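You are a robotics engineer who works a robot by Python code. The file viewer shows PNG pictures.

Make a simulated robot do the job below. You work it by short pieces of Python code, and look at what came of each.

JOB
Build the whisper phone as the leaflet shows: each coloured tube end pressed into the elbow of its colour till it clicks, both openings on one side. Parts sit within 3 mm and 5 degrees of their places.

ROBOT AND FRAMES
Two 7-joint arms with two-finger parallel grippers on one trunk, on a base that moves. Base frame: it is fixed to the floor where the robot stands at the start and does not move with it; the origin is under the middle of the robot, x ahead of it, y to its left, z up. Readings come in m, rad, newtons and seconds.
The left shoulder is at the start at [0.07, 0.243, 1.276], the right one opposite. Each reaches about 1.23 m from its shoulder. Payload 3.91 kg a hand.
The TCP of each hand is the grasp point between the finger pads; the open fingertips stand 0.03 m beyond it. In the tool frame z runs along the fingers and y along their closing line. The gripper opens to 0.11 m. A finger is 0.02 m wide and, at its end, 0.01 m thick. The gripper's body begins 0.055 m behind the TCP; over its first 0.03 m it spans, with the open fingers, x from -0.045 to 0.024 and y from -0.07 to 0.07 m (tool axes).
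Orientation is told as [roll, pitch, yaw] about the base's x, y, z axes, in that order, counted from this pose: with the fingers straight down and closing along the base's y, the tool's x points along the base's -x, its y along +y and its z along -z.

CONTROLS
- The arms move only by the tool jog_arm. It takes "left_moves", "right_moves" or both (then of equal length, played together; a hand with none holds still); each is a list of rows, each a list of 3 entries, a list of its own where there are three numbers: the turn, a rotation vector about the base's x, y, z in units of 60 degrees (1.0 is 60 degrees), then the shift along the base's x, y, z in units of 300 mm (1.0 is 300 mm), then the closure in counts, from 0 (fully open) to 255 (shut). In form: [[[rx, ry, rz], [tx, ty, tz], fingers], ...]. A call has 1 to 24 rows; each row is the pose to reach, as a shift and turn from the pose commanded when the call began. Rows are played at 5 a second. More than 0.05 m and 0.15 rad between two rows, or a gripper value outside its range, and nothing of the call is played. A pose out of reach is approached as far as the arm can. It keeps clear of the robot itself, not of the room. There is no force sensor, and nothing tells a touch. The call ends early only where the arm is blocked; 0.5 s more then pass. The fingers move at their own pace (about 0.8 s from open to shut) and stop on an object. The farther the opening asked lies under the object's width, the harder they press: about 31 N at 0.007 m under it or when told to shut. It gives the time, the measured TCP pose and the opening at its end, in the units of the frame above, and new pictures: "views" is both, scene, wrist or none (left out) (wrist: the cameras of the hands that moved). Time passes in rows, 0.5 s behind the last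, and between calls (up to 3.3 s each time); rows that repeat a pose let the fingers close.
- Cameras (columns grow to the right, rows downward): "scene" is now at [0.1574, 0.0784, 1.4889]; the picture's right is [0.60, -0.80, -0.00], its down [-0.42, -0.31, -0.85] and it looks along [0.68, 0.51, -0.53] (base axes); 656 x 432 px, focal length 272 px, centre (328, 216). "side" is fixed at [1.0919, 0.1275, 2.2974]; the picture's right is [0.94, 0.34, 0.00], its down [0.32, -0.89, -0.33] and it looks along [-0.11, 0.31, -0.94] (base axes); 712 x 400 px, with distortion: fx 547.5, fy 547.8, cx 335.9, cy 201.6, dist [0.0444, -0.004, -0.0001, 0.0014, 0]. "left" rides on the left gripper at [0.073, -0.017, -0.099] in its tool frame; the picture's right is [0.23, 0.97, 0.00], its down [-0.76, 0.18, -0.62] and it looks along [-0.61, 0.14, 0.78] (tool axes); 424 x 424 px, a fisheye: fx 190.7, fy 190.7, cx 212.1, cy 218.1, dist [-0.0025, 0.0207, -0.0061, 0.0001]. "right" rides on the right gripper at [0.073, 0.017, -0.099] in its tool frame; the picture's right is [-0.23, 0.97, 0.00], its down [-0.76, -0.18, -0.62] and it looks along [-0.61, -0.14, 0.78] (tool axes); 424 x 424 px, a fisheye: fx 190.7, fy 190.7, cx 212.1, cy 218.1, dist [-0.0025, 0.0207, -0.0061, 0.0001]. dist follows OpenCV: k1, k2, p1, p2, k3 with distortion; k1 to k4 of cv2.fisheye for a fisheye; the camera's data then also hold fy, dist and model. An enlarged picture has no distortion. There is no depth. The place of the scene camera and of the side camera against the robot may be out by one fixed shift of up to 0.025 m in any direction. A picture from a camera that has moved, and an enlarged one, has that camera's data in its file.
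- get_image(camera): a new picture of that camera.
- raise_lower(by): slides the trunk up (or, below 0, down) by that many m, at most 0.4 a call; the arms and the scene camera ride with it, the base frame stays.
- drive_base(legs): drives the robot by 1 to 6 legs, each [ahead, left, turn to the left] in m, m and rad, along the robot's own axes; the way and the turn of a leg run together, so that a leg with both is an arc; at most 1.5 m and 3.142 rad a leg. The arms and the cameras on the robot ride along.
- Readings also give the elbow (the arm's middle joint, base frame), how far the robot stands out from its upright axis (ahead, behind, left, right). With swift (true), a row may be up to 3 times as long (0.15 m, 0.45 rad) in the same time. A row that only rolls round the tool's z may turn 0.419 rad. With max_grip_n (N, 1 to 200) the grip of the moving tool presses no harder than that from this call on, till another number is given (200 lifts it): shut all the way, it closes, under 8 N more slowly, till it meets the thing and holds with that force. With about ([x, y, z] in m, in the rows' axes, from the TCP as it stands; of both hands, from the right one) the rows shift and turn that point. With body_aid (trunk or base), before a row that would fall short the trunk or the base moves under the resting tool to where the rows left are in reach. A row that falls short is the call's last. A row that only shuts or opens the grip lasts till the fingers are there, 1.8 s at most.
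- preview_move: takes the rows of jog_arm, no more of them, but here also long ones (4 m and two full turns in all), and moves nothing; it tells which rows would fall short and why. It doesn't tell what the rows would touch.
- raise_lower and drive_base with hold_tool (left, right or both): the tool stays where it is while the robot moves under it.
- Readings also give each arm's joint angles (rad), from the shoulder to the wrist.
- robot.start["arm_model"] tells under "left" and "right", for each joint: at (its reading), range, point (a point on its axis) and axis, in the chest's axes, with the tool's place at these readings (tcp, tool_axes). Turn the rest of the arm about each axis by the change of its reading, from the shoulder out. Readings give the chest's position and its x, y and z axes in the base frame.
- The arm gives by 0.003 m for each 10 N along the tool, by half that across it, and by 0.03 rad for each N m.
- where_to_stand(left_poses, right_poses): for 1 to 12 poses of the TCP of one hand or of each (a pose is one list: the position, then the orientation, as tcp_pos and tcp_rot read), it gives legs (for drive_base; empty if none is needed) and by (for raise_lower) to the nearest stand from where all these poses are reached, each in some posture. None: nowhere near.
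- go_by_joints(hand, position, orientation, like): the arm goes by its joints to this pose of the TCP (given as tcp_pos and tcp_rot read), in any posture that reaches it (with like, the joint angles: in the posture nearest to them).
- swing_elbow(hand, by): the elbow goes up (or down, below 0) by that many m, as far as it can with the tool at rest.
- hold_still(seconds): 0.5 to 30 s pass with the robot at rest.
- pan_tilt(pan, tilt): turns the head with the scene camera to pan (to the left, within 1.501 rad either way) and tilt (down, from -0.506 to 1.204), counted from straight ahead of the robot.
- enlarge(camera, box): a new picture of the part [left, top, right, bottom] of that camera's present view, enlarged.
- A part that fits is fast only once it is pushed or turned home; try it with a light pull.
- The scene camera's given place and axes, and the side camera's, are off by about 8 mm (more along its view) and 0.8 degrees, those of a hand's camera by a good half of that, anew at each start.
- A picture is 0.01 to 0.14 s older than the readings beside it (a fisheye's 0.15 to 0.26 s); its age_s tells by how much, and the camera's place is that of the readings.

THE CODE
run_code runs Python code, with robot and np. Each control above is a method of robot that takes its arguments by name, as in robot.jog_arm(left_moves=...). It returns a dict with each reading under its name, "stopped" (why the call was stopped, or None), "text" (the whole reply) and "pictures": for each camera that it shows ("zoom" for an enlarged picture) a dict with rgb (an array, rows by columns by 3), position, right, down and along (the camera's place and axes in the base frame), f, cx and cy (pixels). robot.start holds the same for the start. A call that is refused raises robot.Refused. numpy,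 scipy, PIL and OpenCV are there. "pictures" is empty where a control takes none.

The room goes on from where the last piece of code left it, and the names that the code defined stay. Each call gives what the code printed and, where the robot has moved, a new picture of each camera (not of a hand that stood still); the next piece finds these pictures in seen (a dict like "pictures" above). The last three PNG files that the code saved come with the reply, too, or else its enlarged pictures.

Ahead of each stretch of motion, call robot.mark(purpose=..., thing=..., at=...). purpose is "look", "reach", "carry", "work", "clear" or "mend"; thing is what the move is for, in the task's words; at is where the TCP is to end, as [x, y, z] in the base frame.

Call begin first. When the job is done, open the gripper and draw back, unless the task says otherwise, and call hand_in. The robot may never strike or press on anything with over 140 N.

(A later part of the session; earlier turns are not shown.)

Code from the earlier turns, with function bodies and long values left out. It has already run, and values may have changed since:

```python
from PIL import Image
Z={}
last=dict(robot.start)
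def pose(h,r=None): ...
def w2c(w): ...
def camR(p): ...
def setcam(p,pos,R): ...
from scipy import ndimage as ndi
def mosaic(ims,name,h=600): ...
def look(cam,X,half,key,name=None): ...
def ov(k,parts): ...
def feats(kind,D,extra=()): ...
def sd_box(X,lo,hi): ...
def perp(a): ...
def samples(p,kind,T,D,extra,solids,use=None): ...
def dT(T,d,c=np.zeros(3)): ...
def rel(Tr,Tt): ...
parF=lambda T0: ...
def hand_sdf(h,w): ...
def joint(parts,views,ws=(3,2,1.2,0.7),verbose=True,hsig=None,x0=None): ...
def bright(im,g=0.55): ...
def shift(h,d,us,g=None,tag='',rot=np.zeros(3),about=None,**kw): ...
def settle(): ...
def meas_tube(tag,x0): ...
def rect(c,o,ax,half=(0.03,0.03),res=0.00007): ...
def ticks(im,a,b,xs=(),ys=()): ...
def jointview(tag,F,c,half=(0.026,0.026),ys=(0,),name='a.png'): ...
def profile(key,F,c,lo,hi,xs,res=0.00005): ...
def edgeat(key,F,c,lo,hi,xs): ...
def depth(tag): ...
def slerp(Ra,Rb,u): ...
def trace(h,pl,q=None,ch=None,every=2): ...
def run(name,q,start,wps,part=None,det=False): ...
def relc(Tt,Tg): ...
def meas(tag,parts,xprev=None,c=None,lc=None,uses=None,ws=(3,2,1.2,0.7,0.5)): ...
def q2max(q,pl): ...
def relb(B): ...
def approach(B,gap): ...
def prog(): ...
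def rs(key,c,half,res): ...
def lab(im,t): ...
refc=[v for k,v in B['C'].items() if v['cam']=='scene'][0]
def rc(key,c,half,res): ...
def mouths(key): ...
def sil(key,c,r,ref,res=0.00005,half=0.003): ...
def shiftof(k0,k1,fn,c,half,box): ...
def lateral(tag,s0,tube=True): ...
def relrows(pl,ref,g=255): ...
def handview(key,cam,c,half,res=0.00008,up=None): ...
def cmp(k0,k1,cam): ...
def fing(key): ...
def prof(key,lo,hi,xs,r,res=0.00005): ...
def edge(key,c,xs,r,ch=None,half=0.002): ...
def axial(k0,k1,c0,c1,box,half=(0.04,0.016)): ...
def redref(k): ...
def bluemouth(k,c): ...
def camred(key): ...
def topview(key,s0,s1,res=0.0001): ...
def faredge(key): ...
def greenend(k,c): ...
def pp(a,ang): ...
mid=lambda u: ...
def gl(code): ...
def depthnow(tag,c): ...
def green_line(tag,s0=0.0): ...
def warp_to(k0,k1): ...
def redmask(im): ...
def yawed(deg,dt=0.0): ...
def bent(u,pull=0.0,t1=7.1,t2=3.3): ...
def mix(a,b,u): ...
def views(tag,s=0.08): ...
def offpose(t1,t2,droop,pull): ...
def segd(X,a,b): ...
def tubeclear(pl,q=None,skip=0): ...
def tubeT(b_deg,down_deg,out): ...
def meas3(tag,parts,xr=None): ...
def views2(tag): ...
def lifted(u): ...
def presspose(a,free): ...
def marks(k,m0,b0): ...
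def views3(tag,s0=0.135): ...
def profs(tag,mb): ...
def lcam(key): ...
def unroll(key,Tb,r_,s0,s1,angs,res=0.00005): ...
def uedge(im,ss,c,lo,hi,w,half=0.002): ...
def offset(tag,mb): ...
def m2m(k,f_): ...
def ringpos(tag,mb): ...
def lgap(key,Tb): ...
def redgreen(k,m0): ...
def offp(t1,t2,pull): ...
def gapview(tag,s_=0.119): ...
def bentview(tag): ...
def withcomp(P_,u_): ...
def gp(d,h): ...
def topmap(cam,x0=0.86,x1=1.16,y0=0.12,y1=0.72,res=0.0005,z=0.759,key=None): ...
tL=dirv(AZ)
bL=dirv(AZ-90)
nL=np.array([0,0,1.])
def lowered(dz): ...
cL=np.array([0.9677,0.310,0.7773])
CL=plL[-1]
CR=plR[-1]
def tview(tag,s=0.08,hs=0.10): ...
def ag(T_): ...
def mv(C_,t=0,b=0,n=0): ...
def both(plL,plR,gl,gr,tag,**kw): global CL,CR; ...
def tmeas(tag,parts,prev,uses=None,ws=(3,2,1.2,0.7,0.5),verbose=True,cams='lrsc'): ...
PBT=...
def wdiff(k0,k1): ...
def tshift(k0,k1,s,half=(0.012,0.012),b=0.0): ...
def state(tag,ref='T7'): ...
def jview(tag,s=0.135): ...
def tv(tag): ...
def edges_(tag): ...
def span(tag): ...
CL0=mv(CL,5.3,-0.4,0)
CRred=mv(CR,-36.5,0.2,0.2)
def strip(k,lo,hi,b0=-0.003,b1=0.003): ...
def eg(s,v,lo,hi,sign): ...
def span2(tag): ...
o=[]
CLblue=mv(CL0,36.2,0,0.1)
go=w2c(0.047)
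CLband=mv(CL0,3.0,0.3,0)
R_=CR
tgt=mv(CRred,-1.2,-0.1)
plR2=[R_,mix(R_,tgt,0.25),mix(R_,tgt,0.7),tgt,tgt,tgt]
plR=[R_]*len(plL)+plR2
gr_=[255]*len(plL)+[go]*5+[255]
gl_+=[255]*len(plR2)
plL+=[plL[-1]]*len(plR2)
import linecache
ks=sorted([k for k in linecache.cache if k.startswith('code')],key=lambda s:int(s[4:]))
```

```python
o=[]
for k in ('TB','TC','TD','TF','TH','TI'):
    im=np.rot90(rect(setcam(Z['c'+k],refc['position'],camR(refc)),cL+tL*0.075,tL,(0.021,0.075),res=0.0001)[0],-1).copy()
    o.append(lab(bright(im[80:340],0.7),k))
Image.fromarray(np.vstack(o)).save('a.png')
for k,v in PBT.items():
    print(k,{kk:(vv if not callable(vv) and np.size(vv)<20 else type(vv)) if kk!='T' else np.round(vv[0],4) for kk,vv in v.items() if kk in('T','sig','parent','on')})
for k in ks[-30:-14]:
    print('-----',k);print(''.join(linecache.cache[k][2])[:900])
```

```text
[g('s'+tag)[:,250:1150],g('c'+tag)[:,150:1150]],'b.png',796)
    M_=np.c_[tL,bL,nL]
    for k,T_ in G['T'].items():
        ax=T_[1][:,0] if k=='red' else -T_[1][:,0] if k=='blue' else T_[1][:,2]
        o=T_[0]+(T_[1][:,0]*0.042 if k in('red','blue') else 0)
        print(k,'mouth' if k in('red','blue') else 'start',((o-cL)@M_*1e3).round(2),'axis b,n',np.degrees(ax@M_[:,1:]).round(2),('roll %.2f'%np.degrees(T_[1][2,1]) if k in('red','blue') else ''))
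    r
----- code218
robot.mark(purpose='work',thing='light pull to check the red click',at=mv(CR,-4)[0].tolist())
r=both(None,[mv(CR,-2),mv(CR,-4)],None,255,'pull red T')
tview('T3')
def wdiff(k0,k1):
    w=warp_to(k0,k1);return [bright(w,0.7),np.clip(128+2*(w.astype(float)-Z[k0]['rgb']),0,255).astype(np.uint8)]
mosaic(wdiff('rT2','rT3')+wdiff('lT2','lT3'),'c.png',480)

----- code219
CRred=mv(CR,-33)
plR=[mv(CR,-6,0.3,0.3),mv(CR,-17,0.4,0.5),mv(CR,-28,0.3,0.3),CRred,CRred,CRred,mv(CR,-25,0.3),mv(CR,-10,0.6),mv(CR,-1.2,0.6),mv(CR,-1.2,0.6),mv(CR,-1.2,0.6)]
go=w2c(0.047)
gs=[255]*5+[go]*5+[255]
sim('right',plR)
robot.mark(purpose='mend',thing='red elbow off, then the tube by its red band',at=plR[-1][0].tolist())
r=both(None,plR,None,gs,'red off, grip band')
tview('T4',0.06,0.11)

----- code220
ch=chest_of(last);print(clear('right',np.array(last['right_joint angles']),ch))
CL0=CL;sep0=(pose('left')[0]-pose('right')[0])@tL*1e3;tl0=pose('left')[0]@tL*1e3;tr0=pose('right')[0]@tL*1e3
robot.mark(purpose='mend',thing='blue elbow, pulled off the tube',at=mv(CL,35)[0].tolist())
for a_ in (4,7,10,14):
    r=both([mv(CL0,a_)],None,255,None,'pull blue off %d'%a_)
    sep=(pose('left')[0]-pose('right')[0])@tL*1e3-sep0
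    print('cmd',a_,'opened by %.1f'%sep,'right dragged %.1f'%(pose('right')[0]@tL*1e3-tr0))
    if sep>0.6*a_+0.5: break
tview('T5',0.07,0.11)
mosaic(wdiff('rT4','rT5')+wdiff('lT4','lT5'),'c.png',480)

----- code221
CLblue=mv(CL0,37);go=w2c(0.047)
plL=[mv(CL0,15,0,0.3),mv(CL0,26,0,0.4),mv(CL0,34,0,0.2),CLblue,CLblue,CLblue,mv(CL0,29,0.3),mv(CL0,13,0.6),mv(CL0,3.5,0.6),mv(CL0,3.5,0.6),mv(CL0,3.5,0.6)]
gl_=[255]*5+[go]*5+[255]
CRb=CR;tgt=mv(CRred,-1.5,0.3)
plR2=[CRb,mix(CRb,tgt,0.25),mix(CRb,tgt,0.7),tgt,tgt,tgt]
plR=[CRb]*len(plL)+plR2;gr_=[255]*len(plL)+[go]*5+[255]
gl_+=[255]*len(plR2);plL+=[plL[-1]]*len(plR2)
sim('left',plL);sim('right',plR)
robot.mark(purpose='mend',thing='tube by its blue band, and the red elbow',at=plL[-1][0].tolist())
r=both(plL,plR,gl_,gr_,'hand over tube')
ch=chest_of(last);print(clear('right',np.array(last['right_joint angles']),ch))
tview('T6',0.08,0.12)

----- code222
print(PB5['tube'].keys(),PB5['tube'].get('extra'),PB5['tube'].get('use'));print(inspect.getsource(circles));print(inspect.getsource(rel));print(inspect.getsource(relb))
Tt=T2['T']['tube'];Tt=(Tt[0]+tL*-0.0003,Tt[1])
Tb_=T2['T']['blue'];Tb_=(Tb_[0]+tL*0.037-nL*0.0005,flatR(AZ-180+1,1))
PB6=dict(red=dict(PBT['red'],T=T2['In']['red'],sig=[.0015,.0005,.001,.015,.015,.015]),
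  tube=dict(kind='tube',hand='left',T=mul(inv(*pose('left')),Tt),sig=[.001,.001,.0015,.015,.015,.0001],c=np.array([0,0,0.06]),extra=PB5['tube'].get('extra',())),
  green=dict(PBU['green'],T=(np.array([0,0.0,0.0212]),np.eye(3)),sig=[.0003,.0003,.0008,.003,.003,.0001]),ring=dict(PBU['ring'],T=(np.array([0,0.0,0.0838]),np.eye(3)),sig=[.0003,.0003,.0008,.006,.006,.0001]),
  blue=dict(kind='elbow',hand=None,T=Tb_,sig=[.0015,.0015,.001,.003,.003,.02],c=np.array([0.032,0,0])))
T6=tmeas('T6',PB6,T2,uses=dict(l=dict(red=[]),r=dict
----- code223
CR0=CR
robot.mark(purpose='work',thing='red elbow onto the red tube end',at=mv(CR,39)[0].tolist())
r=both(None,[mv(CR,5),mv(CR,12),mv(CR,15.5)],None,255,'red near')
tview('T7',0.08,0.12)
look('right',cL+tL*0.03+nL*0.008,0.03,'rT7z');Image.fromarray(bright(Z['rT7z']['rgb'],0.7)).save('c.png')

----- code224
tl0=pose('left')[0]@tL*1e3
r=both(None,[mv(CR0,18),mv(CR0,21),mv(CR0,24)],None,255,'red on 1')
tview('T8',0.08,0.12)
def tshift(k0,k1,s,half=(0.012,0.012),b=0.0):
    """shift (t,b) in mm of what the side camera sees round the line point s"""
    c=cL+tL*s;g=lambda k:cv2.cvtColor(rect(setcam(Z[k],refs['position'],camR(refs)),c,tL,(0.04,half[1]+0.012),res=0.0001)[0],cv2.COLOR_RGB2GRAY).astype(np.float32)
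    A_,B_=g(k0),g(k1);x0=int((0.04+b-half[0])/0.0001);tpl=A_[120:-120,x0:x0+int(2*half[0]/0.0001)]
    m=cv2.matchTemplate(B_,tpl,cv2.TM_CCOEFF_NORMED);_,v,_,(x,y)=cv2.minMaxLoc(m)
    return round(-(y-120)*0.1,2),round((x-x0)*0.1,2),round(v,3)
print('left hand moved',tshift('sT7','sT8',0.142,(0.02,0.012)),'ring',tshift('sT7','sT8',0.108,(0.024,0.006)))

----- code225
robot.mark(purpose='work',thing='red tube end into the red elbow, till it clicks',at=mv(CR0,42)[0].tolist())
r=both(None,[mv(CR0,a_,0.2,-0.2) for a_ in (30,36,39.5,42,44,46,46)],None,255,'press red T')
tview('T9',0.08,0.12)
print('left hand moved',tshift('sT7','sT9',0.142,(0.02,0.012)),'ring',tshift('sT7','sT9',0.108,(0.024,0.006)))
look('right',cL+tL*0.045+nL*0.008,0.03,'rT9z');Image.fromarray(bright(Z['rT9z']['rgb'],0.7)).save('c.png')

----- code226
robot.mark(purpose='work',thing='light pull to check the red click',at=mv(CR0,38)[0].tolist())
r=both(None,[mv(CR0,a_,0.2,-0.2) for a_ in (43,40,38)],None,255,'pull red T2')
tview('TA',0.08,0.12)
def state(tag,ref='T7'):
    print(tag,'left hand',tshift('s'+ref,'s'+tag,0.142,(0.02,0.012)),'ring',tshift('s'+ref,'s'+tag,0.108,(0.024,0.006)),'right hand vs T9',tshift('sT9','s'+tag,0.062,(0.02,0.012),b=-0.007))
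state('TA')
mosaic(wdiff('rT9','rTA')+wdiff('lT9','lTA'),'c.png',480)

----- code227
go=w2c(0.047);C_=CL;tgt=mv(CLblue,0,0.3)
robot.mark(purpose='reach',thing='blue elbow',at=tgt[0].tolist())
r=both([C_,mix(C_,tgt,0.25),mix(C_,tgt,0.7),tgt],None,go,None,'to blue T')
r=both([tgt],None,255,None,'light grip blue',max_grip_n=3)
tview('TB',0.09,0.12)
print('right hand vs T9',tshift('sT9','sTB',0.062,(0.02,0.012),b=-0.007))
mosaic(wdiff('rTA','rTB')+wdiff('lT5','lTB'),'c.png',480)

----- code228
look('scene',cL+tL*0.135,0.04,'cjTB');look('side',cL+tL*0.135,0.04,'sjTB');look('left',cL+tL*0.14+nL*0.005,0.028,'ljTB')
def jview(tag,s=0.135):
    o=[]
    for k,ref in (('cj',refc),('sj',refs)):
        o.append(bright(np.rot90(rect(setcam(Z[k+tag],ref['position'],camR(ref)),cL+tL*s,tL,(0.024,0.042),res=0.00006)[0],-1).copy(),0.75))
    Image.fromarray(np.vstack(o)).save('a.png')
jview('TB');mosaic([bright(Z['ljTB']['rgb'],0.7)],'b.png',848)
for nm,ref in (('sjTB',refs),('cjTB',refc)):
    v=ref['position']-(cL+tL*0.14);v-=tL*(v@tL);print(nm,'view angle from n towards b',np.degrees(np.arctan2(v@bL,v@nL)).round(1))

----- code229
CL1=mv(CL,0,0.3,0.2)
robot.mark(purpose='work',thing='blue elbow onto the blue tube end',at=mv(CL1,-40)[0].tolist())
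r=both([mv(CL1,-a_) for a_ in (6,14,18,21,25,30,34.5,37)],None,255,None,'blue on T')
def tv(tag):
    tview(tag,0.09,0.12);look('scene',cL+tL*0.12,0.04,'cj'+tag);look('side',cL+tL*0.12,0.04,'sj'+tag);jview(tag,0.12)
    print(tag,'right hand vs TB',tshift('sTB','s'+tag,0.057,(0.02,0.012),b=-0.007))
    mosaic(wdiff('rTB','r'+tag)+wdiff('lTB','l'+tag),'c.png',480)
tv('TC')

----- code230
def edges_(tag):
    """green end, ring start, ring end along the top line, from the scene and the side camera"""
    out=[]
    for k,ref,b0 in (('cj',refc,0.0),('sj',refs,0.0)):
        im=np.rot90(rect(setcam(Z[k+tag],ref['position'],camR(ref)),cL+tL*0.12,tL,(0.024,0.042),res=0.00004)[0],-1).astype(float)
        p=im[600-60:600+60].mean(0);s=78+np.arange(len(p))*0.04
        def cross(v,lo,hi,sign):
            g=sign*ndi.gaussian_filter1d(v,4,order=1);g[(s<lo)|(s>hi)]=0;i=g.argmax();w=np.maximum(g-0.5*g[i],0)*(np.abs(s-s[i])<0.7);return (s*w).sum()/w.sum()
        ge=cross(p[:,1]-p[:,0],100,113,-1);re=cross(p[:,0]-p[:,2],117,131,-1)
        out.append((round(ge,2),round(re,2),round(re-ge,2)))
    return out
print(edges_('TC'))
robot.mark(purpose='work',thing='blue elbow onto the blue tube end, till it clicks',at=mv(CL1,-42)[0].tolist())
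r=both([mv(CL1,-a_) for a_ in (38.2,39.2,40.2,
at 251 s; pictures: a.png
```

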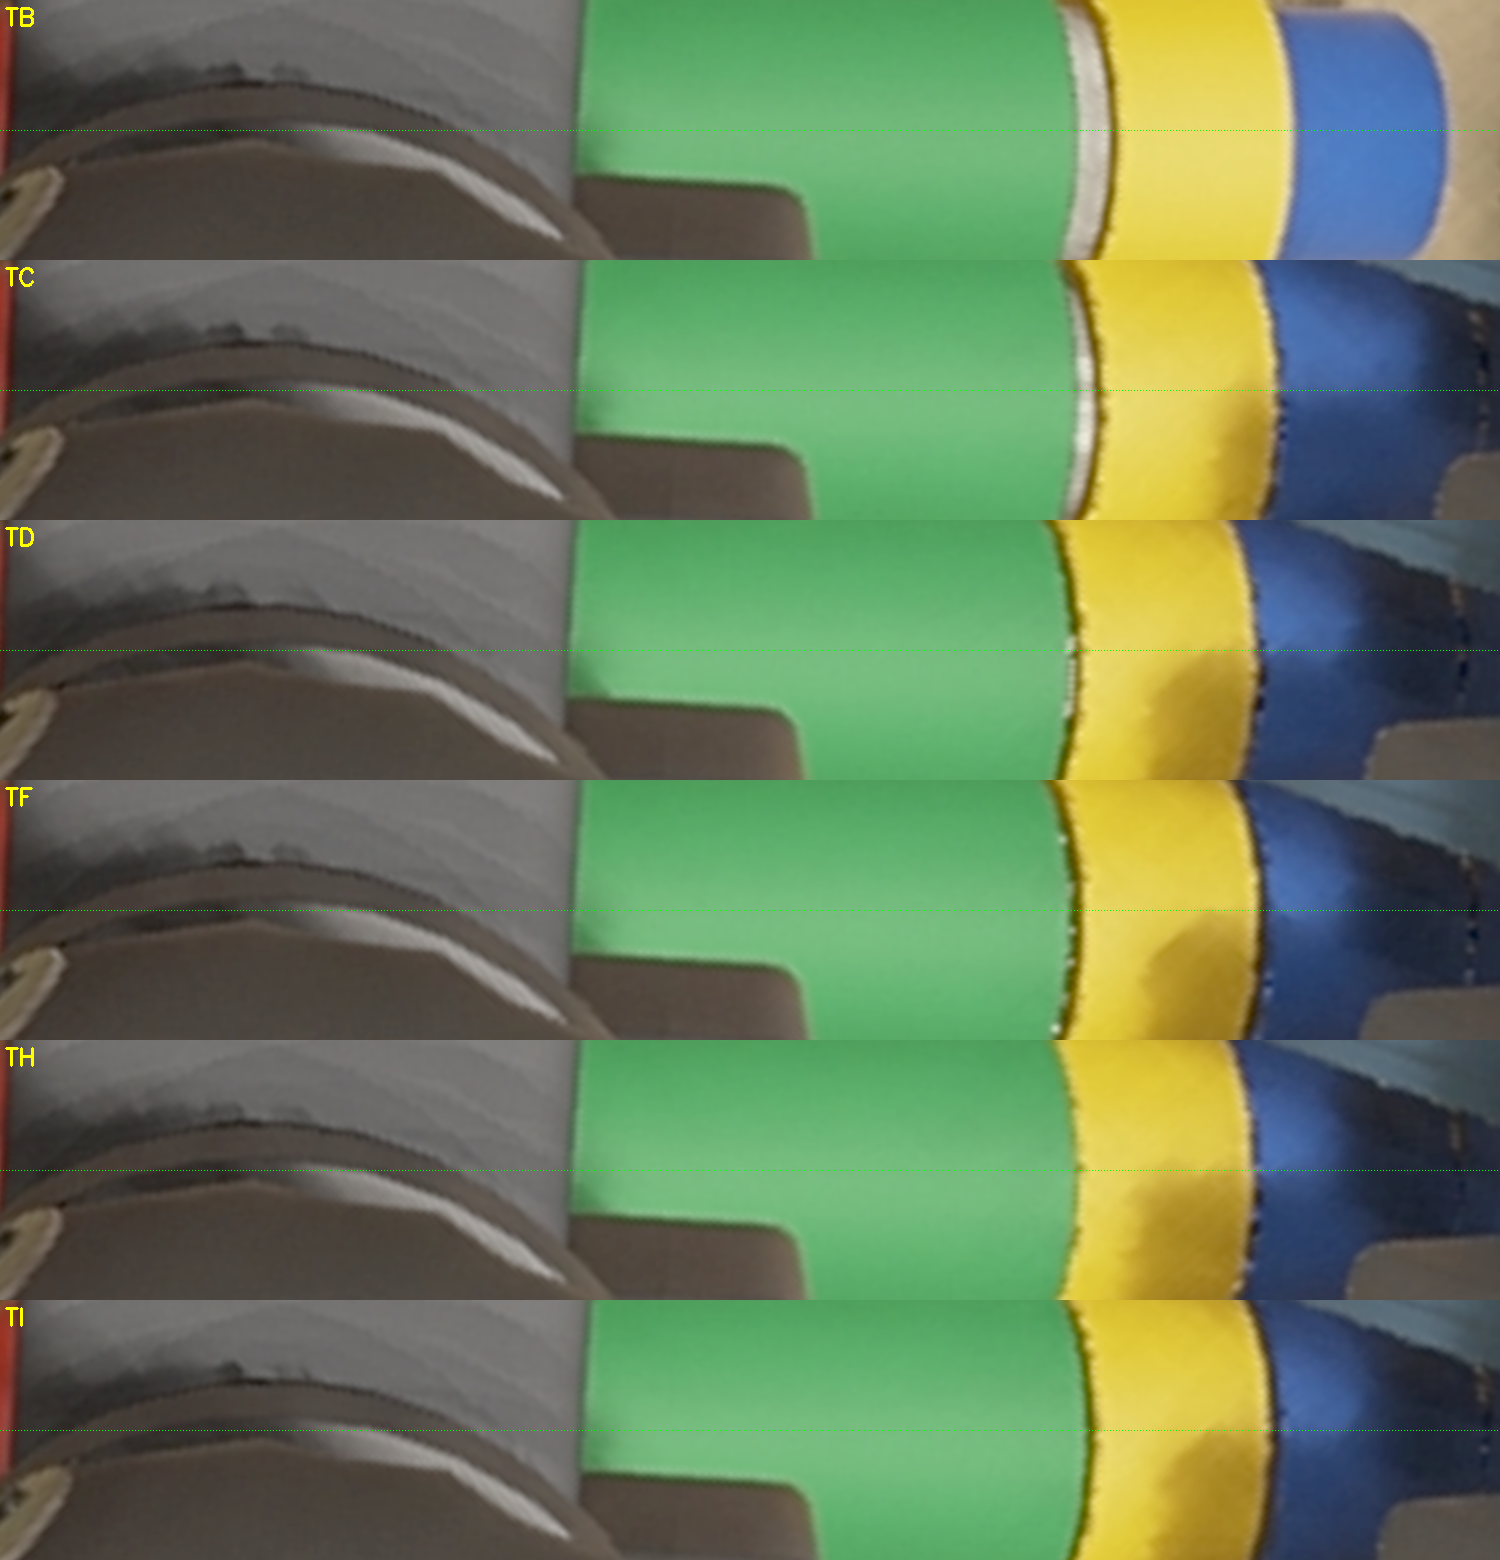

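```python
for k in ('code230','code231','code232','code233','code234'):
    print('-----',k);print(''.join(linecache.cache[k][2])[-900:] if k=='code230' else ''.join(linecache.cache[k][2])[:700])
for k in ('TC','TD','TE','TF','TG','TH','TI','TJ'): span(k)
for k in ('TC','TD','TE','TF','TG','TH','TI','TJ'): print(k,'right hand',tshift('sTB','s'+k,0.057,(0.02,0.012),b=-0.007),'left vs TD',tshift('sTD','s'+k,0.14,(0.02,0.012),b=-0.007))
```

```text
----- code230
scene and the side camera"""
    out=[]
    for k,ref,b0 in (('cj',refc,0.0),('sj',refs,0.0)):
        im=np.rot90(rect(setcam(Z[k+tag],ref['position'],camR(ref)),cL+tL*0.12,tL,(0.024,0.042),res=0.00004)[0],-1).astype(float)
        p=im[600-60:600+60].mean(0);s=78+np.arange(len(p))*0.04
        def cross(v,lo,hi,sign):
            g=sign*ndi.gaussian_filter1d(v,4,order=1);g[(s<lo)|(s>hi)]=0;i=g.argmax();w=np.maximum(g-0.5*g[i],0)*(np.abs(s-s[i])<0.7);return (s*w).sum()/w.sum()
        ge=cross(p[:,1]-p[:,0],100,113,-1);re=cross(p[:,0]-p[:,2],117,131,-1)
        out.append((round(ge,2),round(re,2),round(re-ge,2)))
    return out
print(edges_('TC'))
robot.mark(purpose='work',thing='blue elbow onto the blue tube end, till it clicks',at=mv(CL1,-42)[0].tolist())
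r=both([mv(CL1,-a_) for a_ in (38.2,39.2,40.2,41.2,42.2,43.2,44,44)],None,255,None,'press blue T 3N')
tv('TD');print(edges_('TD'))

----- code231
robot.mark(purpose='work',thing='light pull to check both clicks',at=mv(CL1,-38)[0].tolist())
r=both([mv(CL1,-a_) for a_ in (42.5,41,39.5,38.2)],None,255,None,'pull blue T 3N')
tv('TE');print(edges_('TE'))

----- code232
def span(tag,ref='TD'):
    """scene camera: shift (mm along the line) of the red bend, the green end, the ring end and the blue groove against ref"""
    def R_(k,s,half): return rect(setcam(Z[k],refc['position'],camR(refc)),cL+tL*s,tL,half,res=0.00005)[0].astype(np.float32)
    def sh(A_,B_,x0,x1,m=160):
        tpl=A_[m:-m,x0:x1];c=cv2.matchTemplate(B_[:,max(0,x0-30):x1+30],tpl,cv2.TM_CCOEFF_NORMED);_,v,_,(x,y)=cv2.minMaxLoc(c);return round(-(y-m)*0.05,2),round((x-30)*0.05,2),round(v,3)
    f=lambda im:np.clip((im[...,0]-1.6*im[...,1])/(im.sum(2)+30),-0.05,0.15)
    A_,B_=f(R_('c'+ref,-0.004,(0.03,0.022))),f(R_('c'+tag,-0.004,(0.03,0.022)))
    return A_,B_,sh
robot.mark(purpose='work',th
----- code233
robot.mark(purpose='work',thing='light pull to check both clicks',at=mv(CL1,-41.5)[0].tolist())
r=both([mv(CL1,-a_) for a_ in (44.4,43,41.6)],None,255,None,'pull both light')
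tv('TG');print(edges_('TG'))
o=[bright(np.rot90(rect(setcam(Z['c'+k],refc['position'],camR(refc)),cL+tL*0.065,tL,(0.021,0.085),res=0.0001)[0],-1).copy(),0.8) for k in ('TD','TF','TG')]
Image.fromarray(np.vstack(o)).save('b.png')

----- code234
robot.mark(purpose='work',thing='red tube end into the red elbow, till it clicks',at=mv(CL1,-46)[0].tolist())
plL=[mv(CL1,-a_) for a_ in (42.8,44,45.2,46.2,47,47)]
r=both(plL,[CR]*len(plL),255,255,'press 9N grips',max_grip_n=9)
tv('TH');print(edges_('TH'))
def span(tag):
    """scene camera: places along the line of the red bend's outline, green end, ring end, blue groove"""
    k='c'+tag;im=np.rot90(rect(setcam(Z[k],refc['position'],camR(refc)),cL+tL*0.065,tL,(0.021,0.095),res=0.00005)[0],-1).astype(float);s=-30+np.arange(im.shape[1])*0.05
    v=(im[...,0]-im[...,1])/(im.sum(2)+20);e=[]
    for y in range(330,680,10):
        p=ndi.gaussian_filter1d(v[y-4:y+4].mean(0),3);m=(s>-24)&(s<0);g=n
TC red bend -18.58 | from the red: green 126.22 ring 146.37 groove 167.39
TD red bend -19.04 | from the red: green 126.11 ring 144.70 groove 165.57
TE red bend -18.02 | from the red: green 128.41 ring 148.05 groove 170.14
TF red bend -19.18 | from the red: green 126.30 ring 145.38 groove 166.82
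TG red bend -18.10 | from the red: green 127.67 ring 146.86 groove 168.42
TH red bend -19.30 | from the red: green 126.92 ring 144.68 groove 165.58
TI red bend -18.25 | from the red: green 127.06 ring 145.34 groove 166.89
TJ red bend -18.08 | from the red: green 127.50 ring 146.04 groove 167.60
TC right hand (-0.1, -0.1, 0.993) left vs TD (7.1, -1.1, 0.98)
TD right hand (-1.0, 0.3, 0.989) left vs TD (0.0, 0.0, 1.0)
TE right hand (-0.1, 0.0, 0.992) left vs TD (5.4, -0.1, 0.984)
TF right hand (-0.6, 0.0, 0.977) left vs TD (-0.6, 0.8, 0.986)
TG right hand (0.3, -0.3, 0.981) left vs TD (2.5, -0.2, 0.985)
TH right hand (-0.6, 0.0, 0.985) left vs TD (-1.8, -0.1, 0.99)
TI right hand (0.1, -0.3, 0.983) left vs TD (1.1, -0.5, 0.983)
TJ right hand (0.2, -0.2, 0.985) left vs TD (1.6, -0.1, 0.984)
at 251 s; pictures: none, as the robot has not moved
```

```python
def redbend(k,rows=range(510,680,10)):
    im=np.rot90(rect(setcam(Z['c'+k],refc['position'],camR(refc)),cL+tL*0.065,tL,(0.021,0.095),res=0.00005)[0],-1).astype(float);s=-30+np.arange(im.shape[1])*0.05
    v=(im[...,0]-im[...,1])/(im.sum(2)+20);e=[]
    for y in rows:
        p=ndi.gaussian_filter1d(v[y-4:y+4].mean(0),3);m=(s>-24)&(s<0);g=np.gradient(p)*m;i=g.argmax();w=np.maximum(g-0.5*g[i],0)*(np.abs(s-s[i])<0.8);e.append((s*w).sum()/w.sum())
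    return np.mean(e),np.std(e),im,s
o=[]
for k in ('T6','T7','T8','T9','TA','TB'):
    rb,sd,im,s=redbend(k);p=im[380:460].mean(0)
    ge=eg(s,p[:,1]-p[:,0],100,116,-1);re=eg(s,p[:,0]-p[:,2],117,135,-1);tip=eg(s,p[:,2]-p[:,0],139,149,-1)
    print(k,'red bend %.2f(%.2f) green %.2f ring %.2f tip %.2f | tip-red %.2f green-red %.2f'%(rb,sd,ge,re,tip,tip-rb,ge-rb),'left vs T7',tshift('sT7','s'+k,0.142,(0.02,0.012)),'right vs T9',tshift('sT9','s'+k,0.057,(0.02,0.012),b=-0.007))
    if k in('T8','T9','TA','TB'): o.append(lab(bright(np.hstack([im[200:800,:700],im[200:800,2500:]]).astype(np.uint8),0.6),k))
mosaic(o[:2],'a.png',600) if False else None
Image.fromarray(np.vstack(o)).resize((1200,1440)).save('a.png')
```

```text
T6 red bend -8.57(7.41) green 110.83 ring 129.48 tip 146.54 | tip-red 155.11 green-red 119.40 left vs T7 (-0.1, 0.1, 0.988) right vs T9 (0.0, 7.6, 0.199)
T7 red bend -12.47(7.78) green 110.72 ring 129.34 tip 146.30 | tip-red 158.76 green-red 123.19 left vs T7 (0.0, 0.0, 1.0) right vs T9 (-11.0, 3.5, 0.339)
T8 red bend -15.67(4.72) green 110.76 ring 129.40 tip 146.48 | tip-red 162.15 green-red 126.42 left vs T7 (-0.1, 0.0, 0.991) right vs T9 (-2.8, 7.6, 0.455)
T9 red bend -13.83(1.15) green 112.55 ring 130.83 tip 148.86 | tip-red 162.69 green-red 126.39 left vs T7 (2.6, 0.2, 0.978) right vs T9 (0.0, 0.0, 1.0)
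TA red bend -17.28(1.03) green 108.70 ring 129.40 tip 145.70 | tip-red 162.98 green-red 125.98 left vs T7 (-1.1, -0.5, 0.982) right vs T9 (-4.2, -1.2, 0.932)
TB red bend -18.26(1.01) green 107.61 ring 129.34 tip 144.74 | tip-red 163.00 green-red 125.87 left vs T7 (-3.3, 2.8, 0.313) right vs T9 (-5.7, -1.0, 0.881)
at 251 s; pictures: a.png
```

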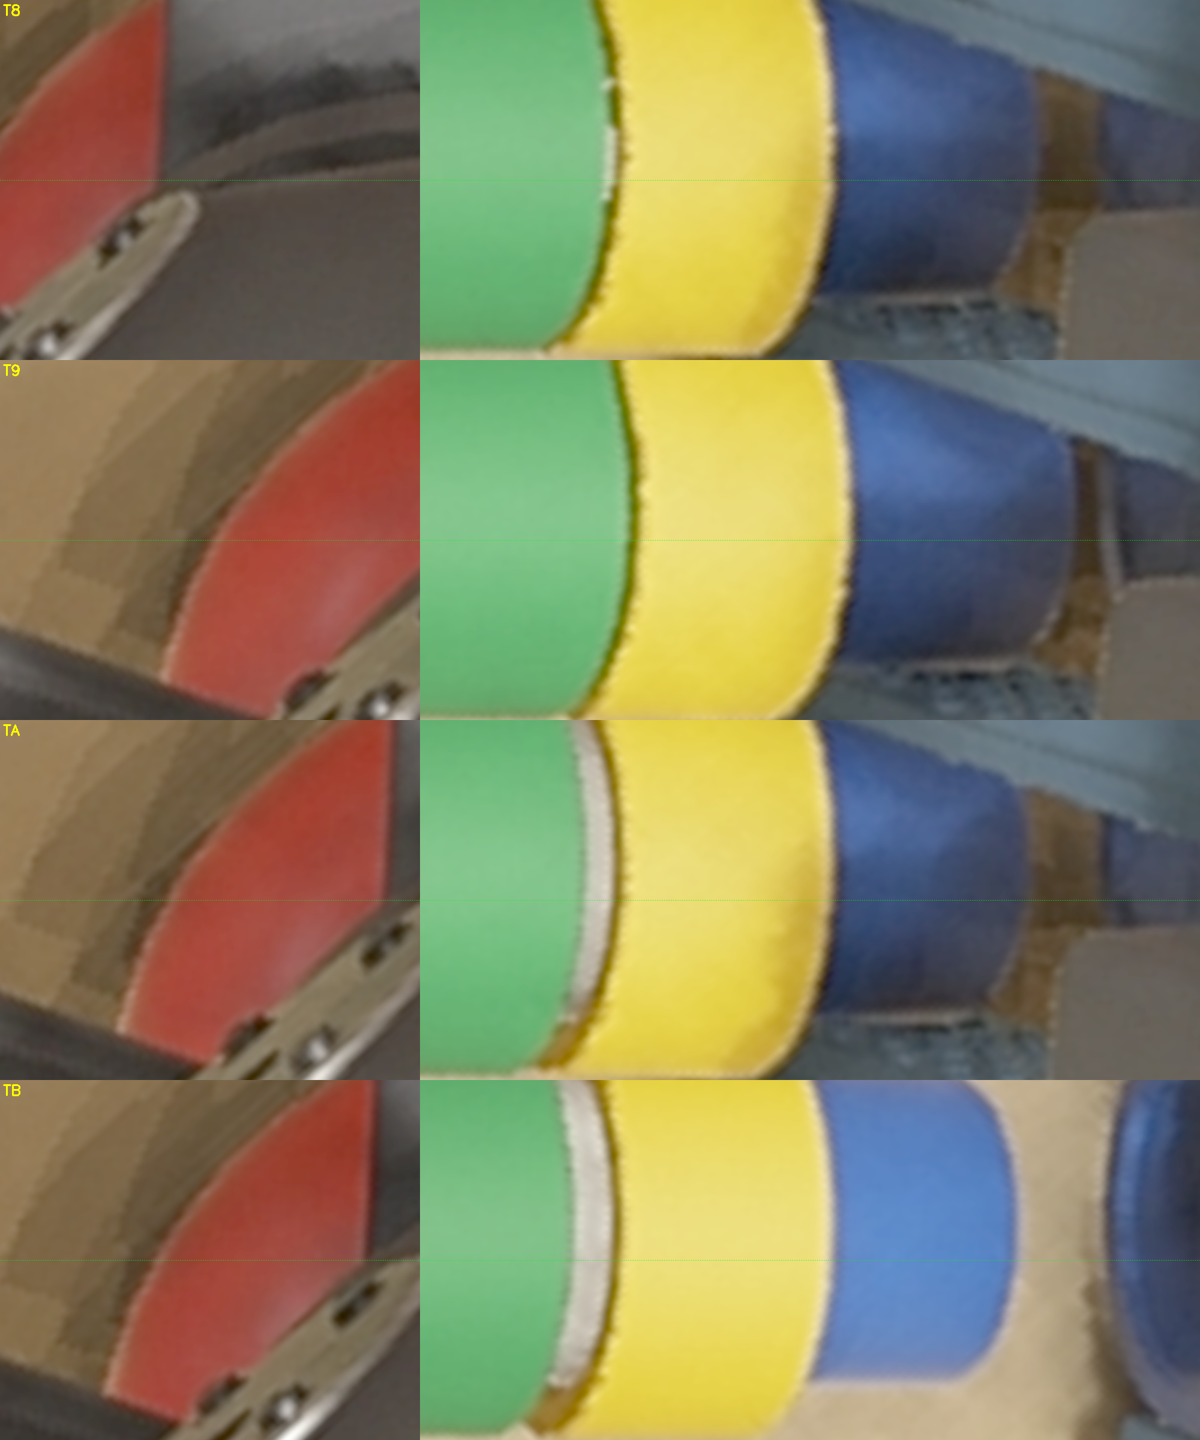

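```python
CR0=CR
robot.mark(purpose='work',thing='red elbow onto the red tube end',at=mv(CR0,41,1.5)[0].tolist())
r=both(None,[mv(CR0,5,0.7),mv(CR0,12,1.4),mv(CR0,15.5,1.5)],None,255,'red near 2')
tview('TP',0.08,0.12)
print('vs T7: right',tshift('sT7','sTP',0.035,(0.02,0.012),b=-0.007),'left',tshift('sT7','sTP',0.142,(0.02,0.012)),'green',tshift('sT7','sTP',0.108,(0.024,0.006)))
look('right',cL+tL*0.03+nL*0.008,0.03,'rTPz');mosaic([bright(Z['rT7z']['rgb'],0.7),bright(Z['rTPz']['rgb'],0.7)],'c.png',760)
```

```text
stopped None clock 251.9
left at [142.2   1.2  18.8] off [ 2.   0.4 -1.1] [-0.15  0.29 -0.42] w 0.0255 [-0.36  1.   -0.39  2.03  0.9  -1.11 -1.15]
right at [ 2.1  1.2 19.5] off [-0.6 -0.6  1.7] [-0.13  0.12 -0.08] w 0.035 [ 1.12 -0.04 -2.23  1.76  0.69 -0.91  0.82]
vs T7: right (1.4, 0.4, 0.797) left (-0.2, 1.2, 0.984) green (-0.7, 1.5, 0.955)
at 252 s; pictures: scene, right, side, a.png, b.png, c.png
```

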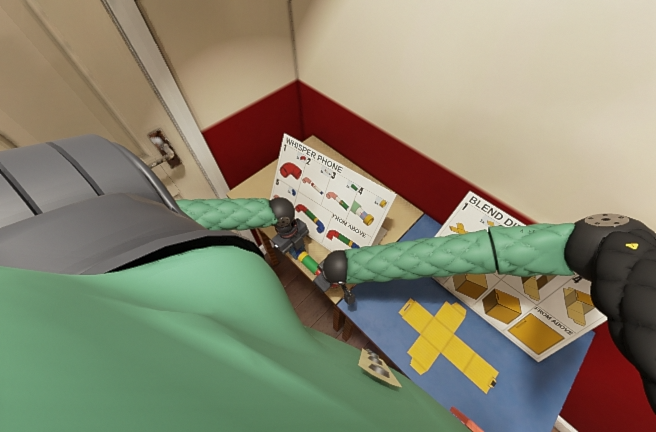

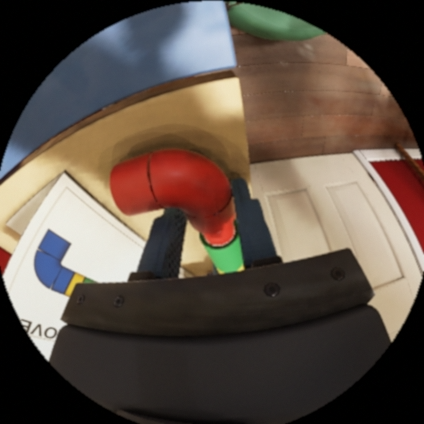

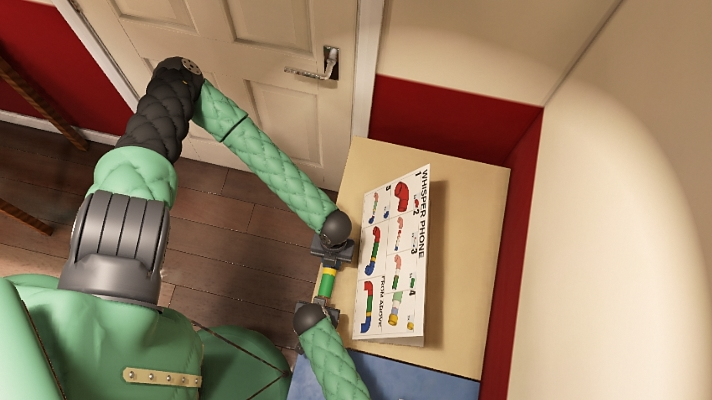

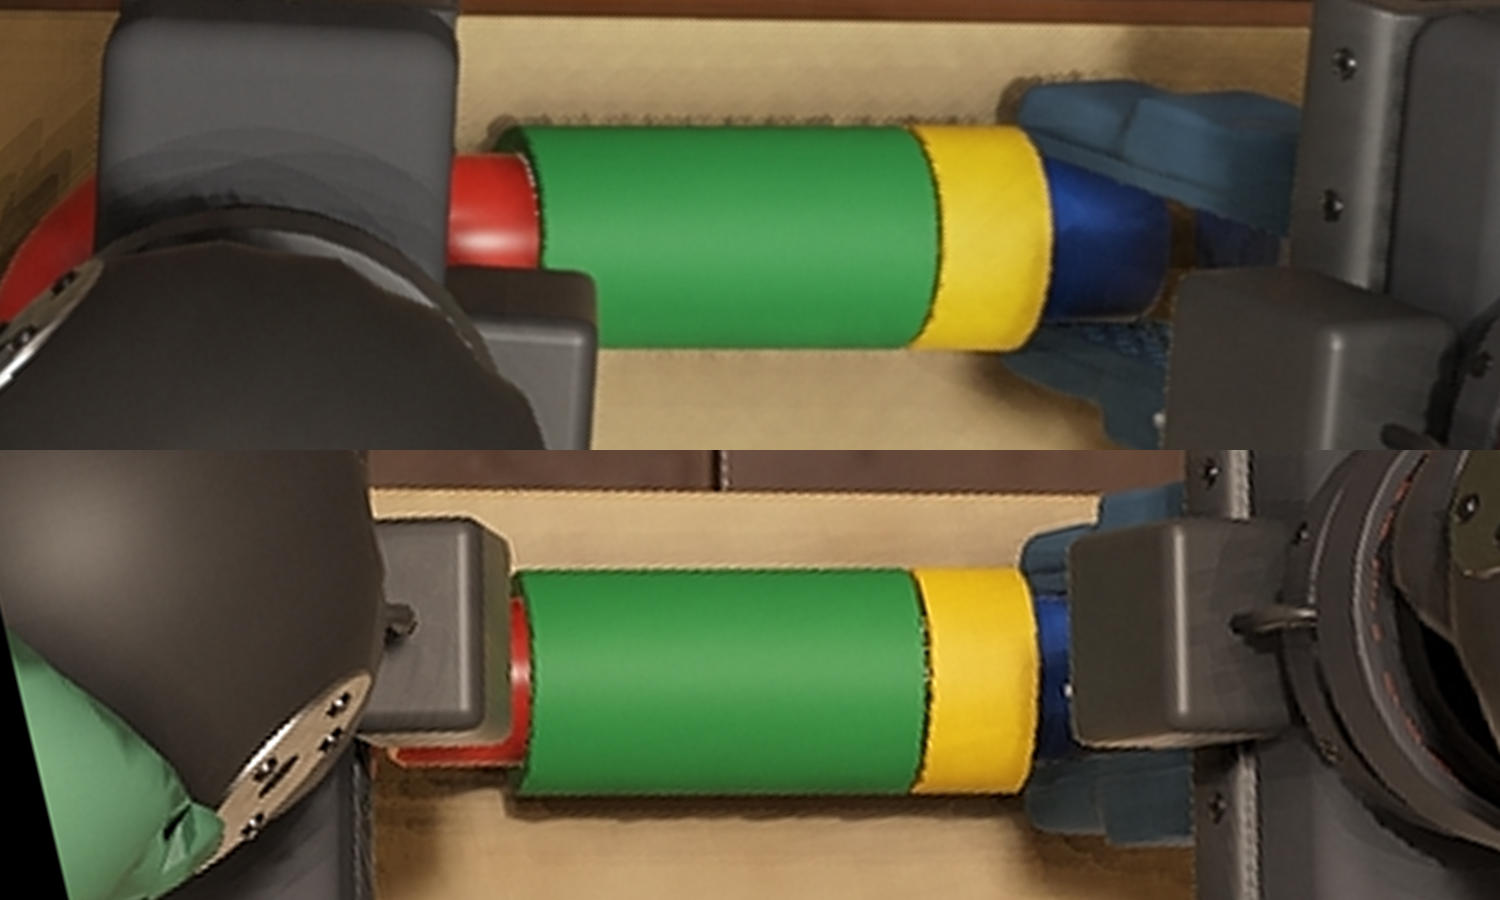

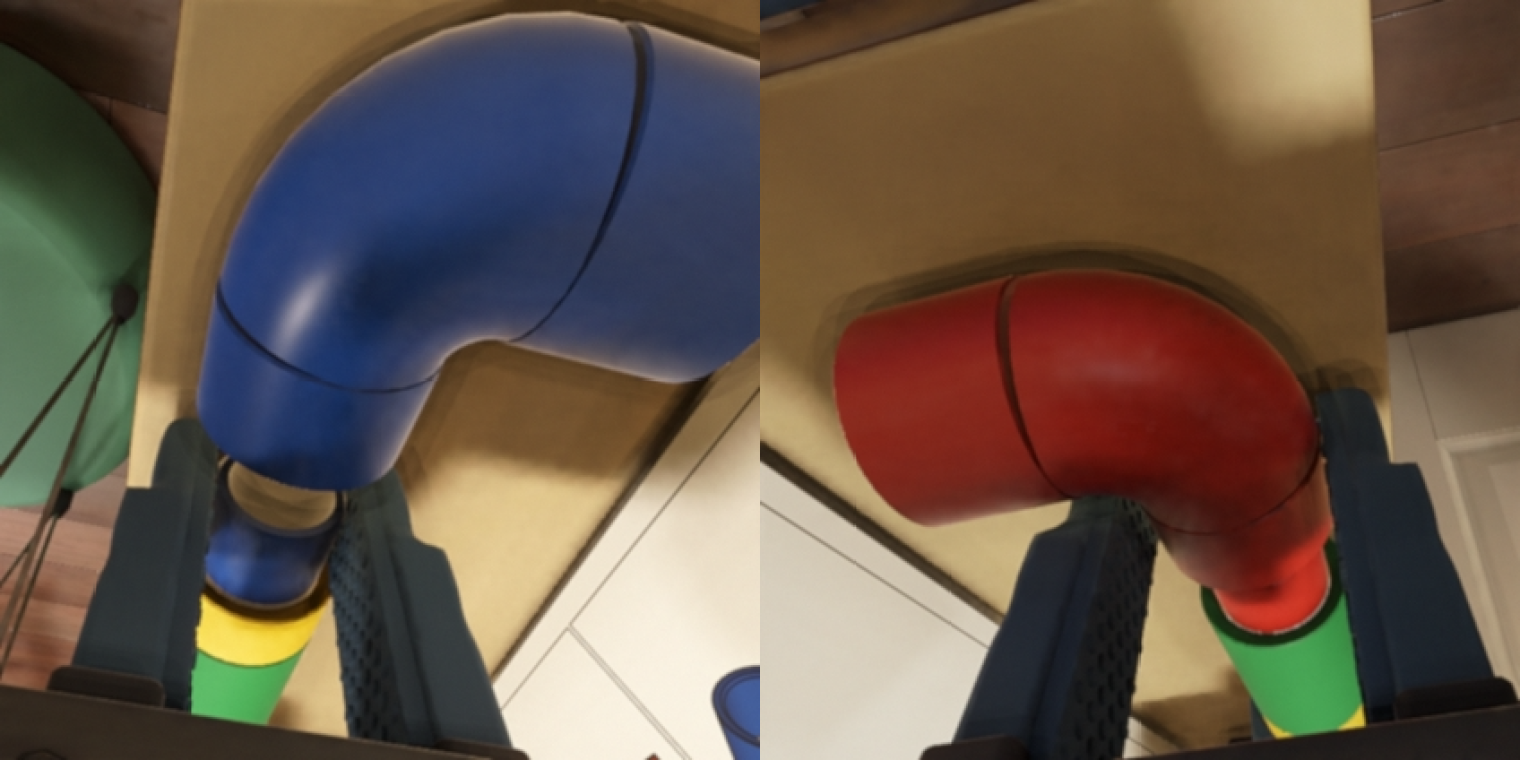

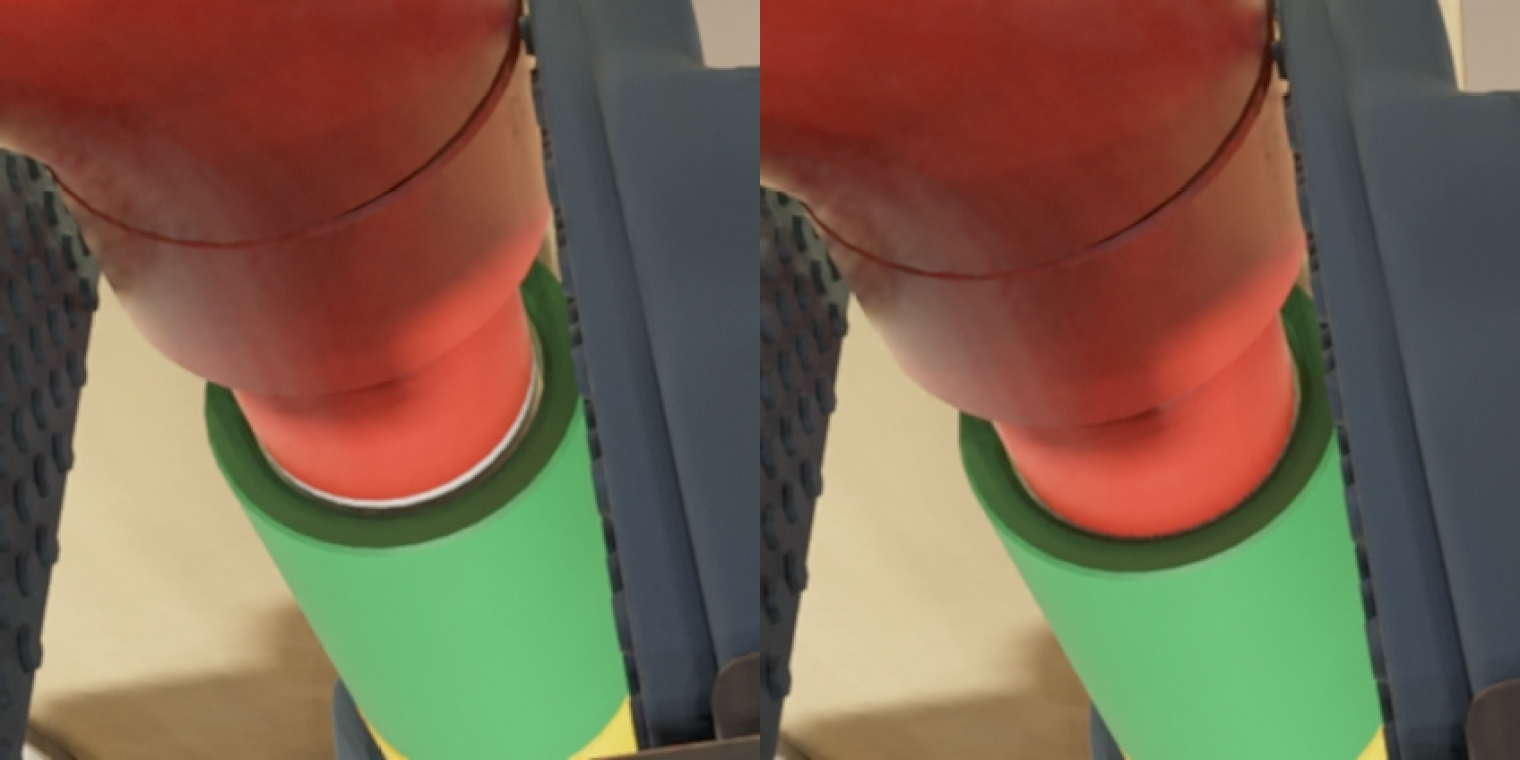

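```python
r=both(None,[mv(CR0,18,1.4),mv(CR0,21,1.3),mv(CR0,24,1.3)],None,255,'red on 2')
tview('TQ',0.08,0.12)
print('left moved',tshift('sTP','sTQ',0.142,(0.02,0.012)),'ring',tshift('sTP','sTQ',0.108,(0.024,0.006)))
```

```text
stopped None clock 252.8
left at [142.1   1.2  18.8] off [ 1.9  0.4 -1.1] [-0.15  0.18 -0.42] w 0.0255 [-0.36  1.   -0.39  2.03  0.9  -1.11 -1.15]
right at [10.1  0.4 19.6] off [-1.1 -1.3  1.8] [-0.13  0.06 -0.19] w 0.035 [ 1.12 -0.06 -2.23  1.75  0.7  -0.91  0.81]
left moved (-0.1, -0.1, 0.99) ring (-0.1, -0.1, 0.986)
at 253 s; pictures: scene, right, side, a.png, b.png
```

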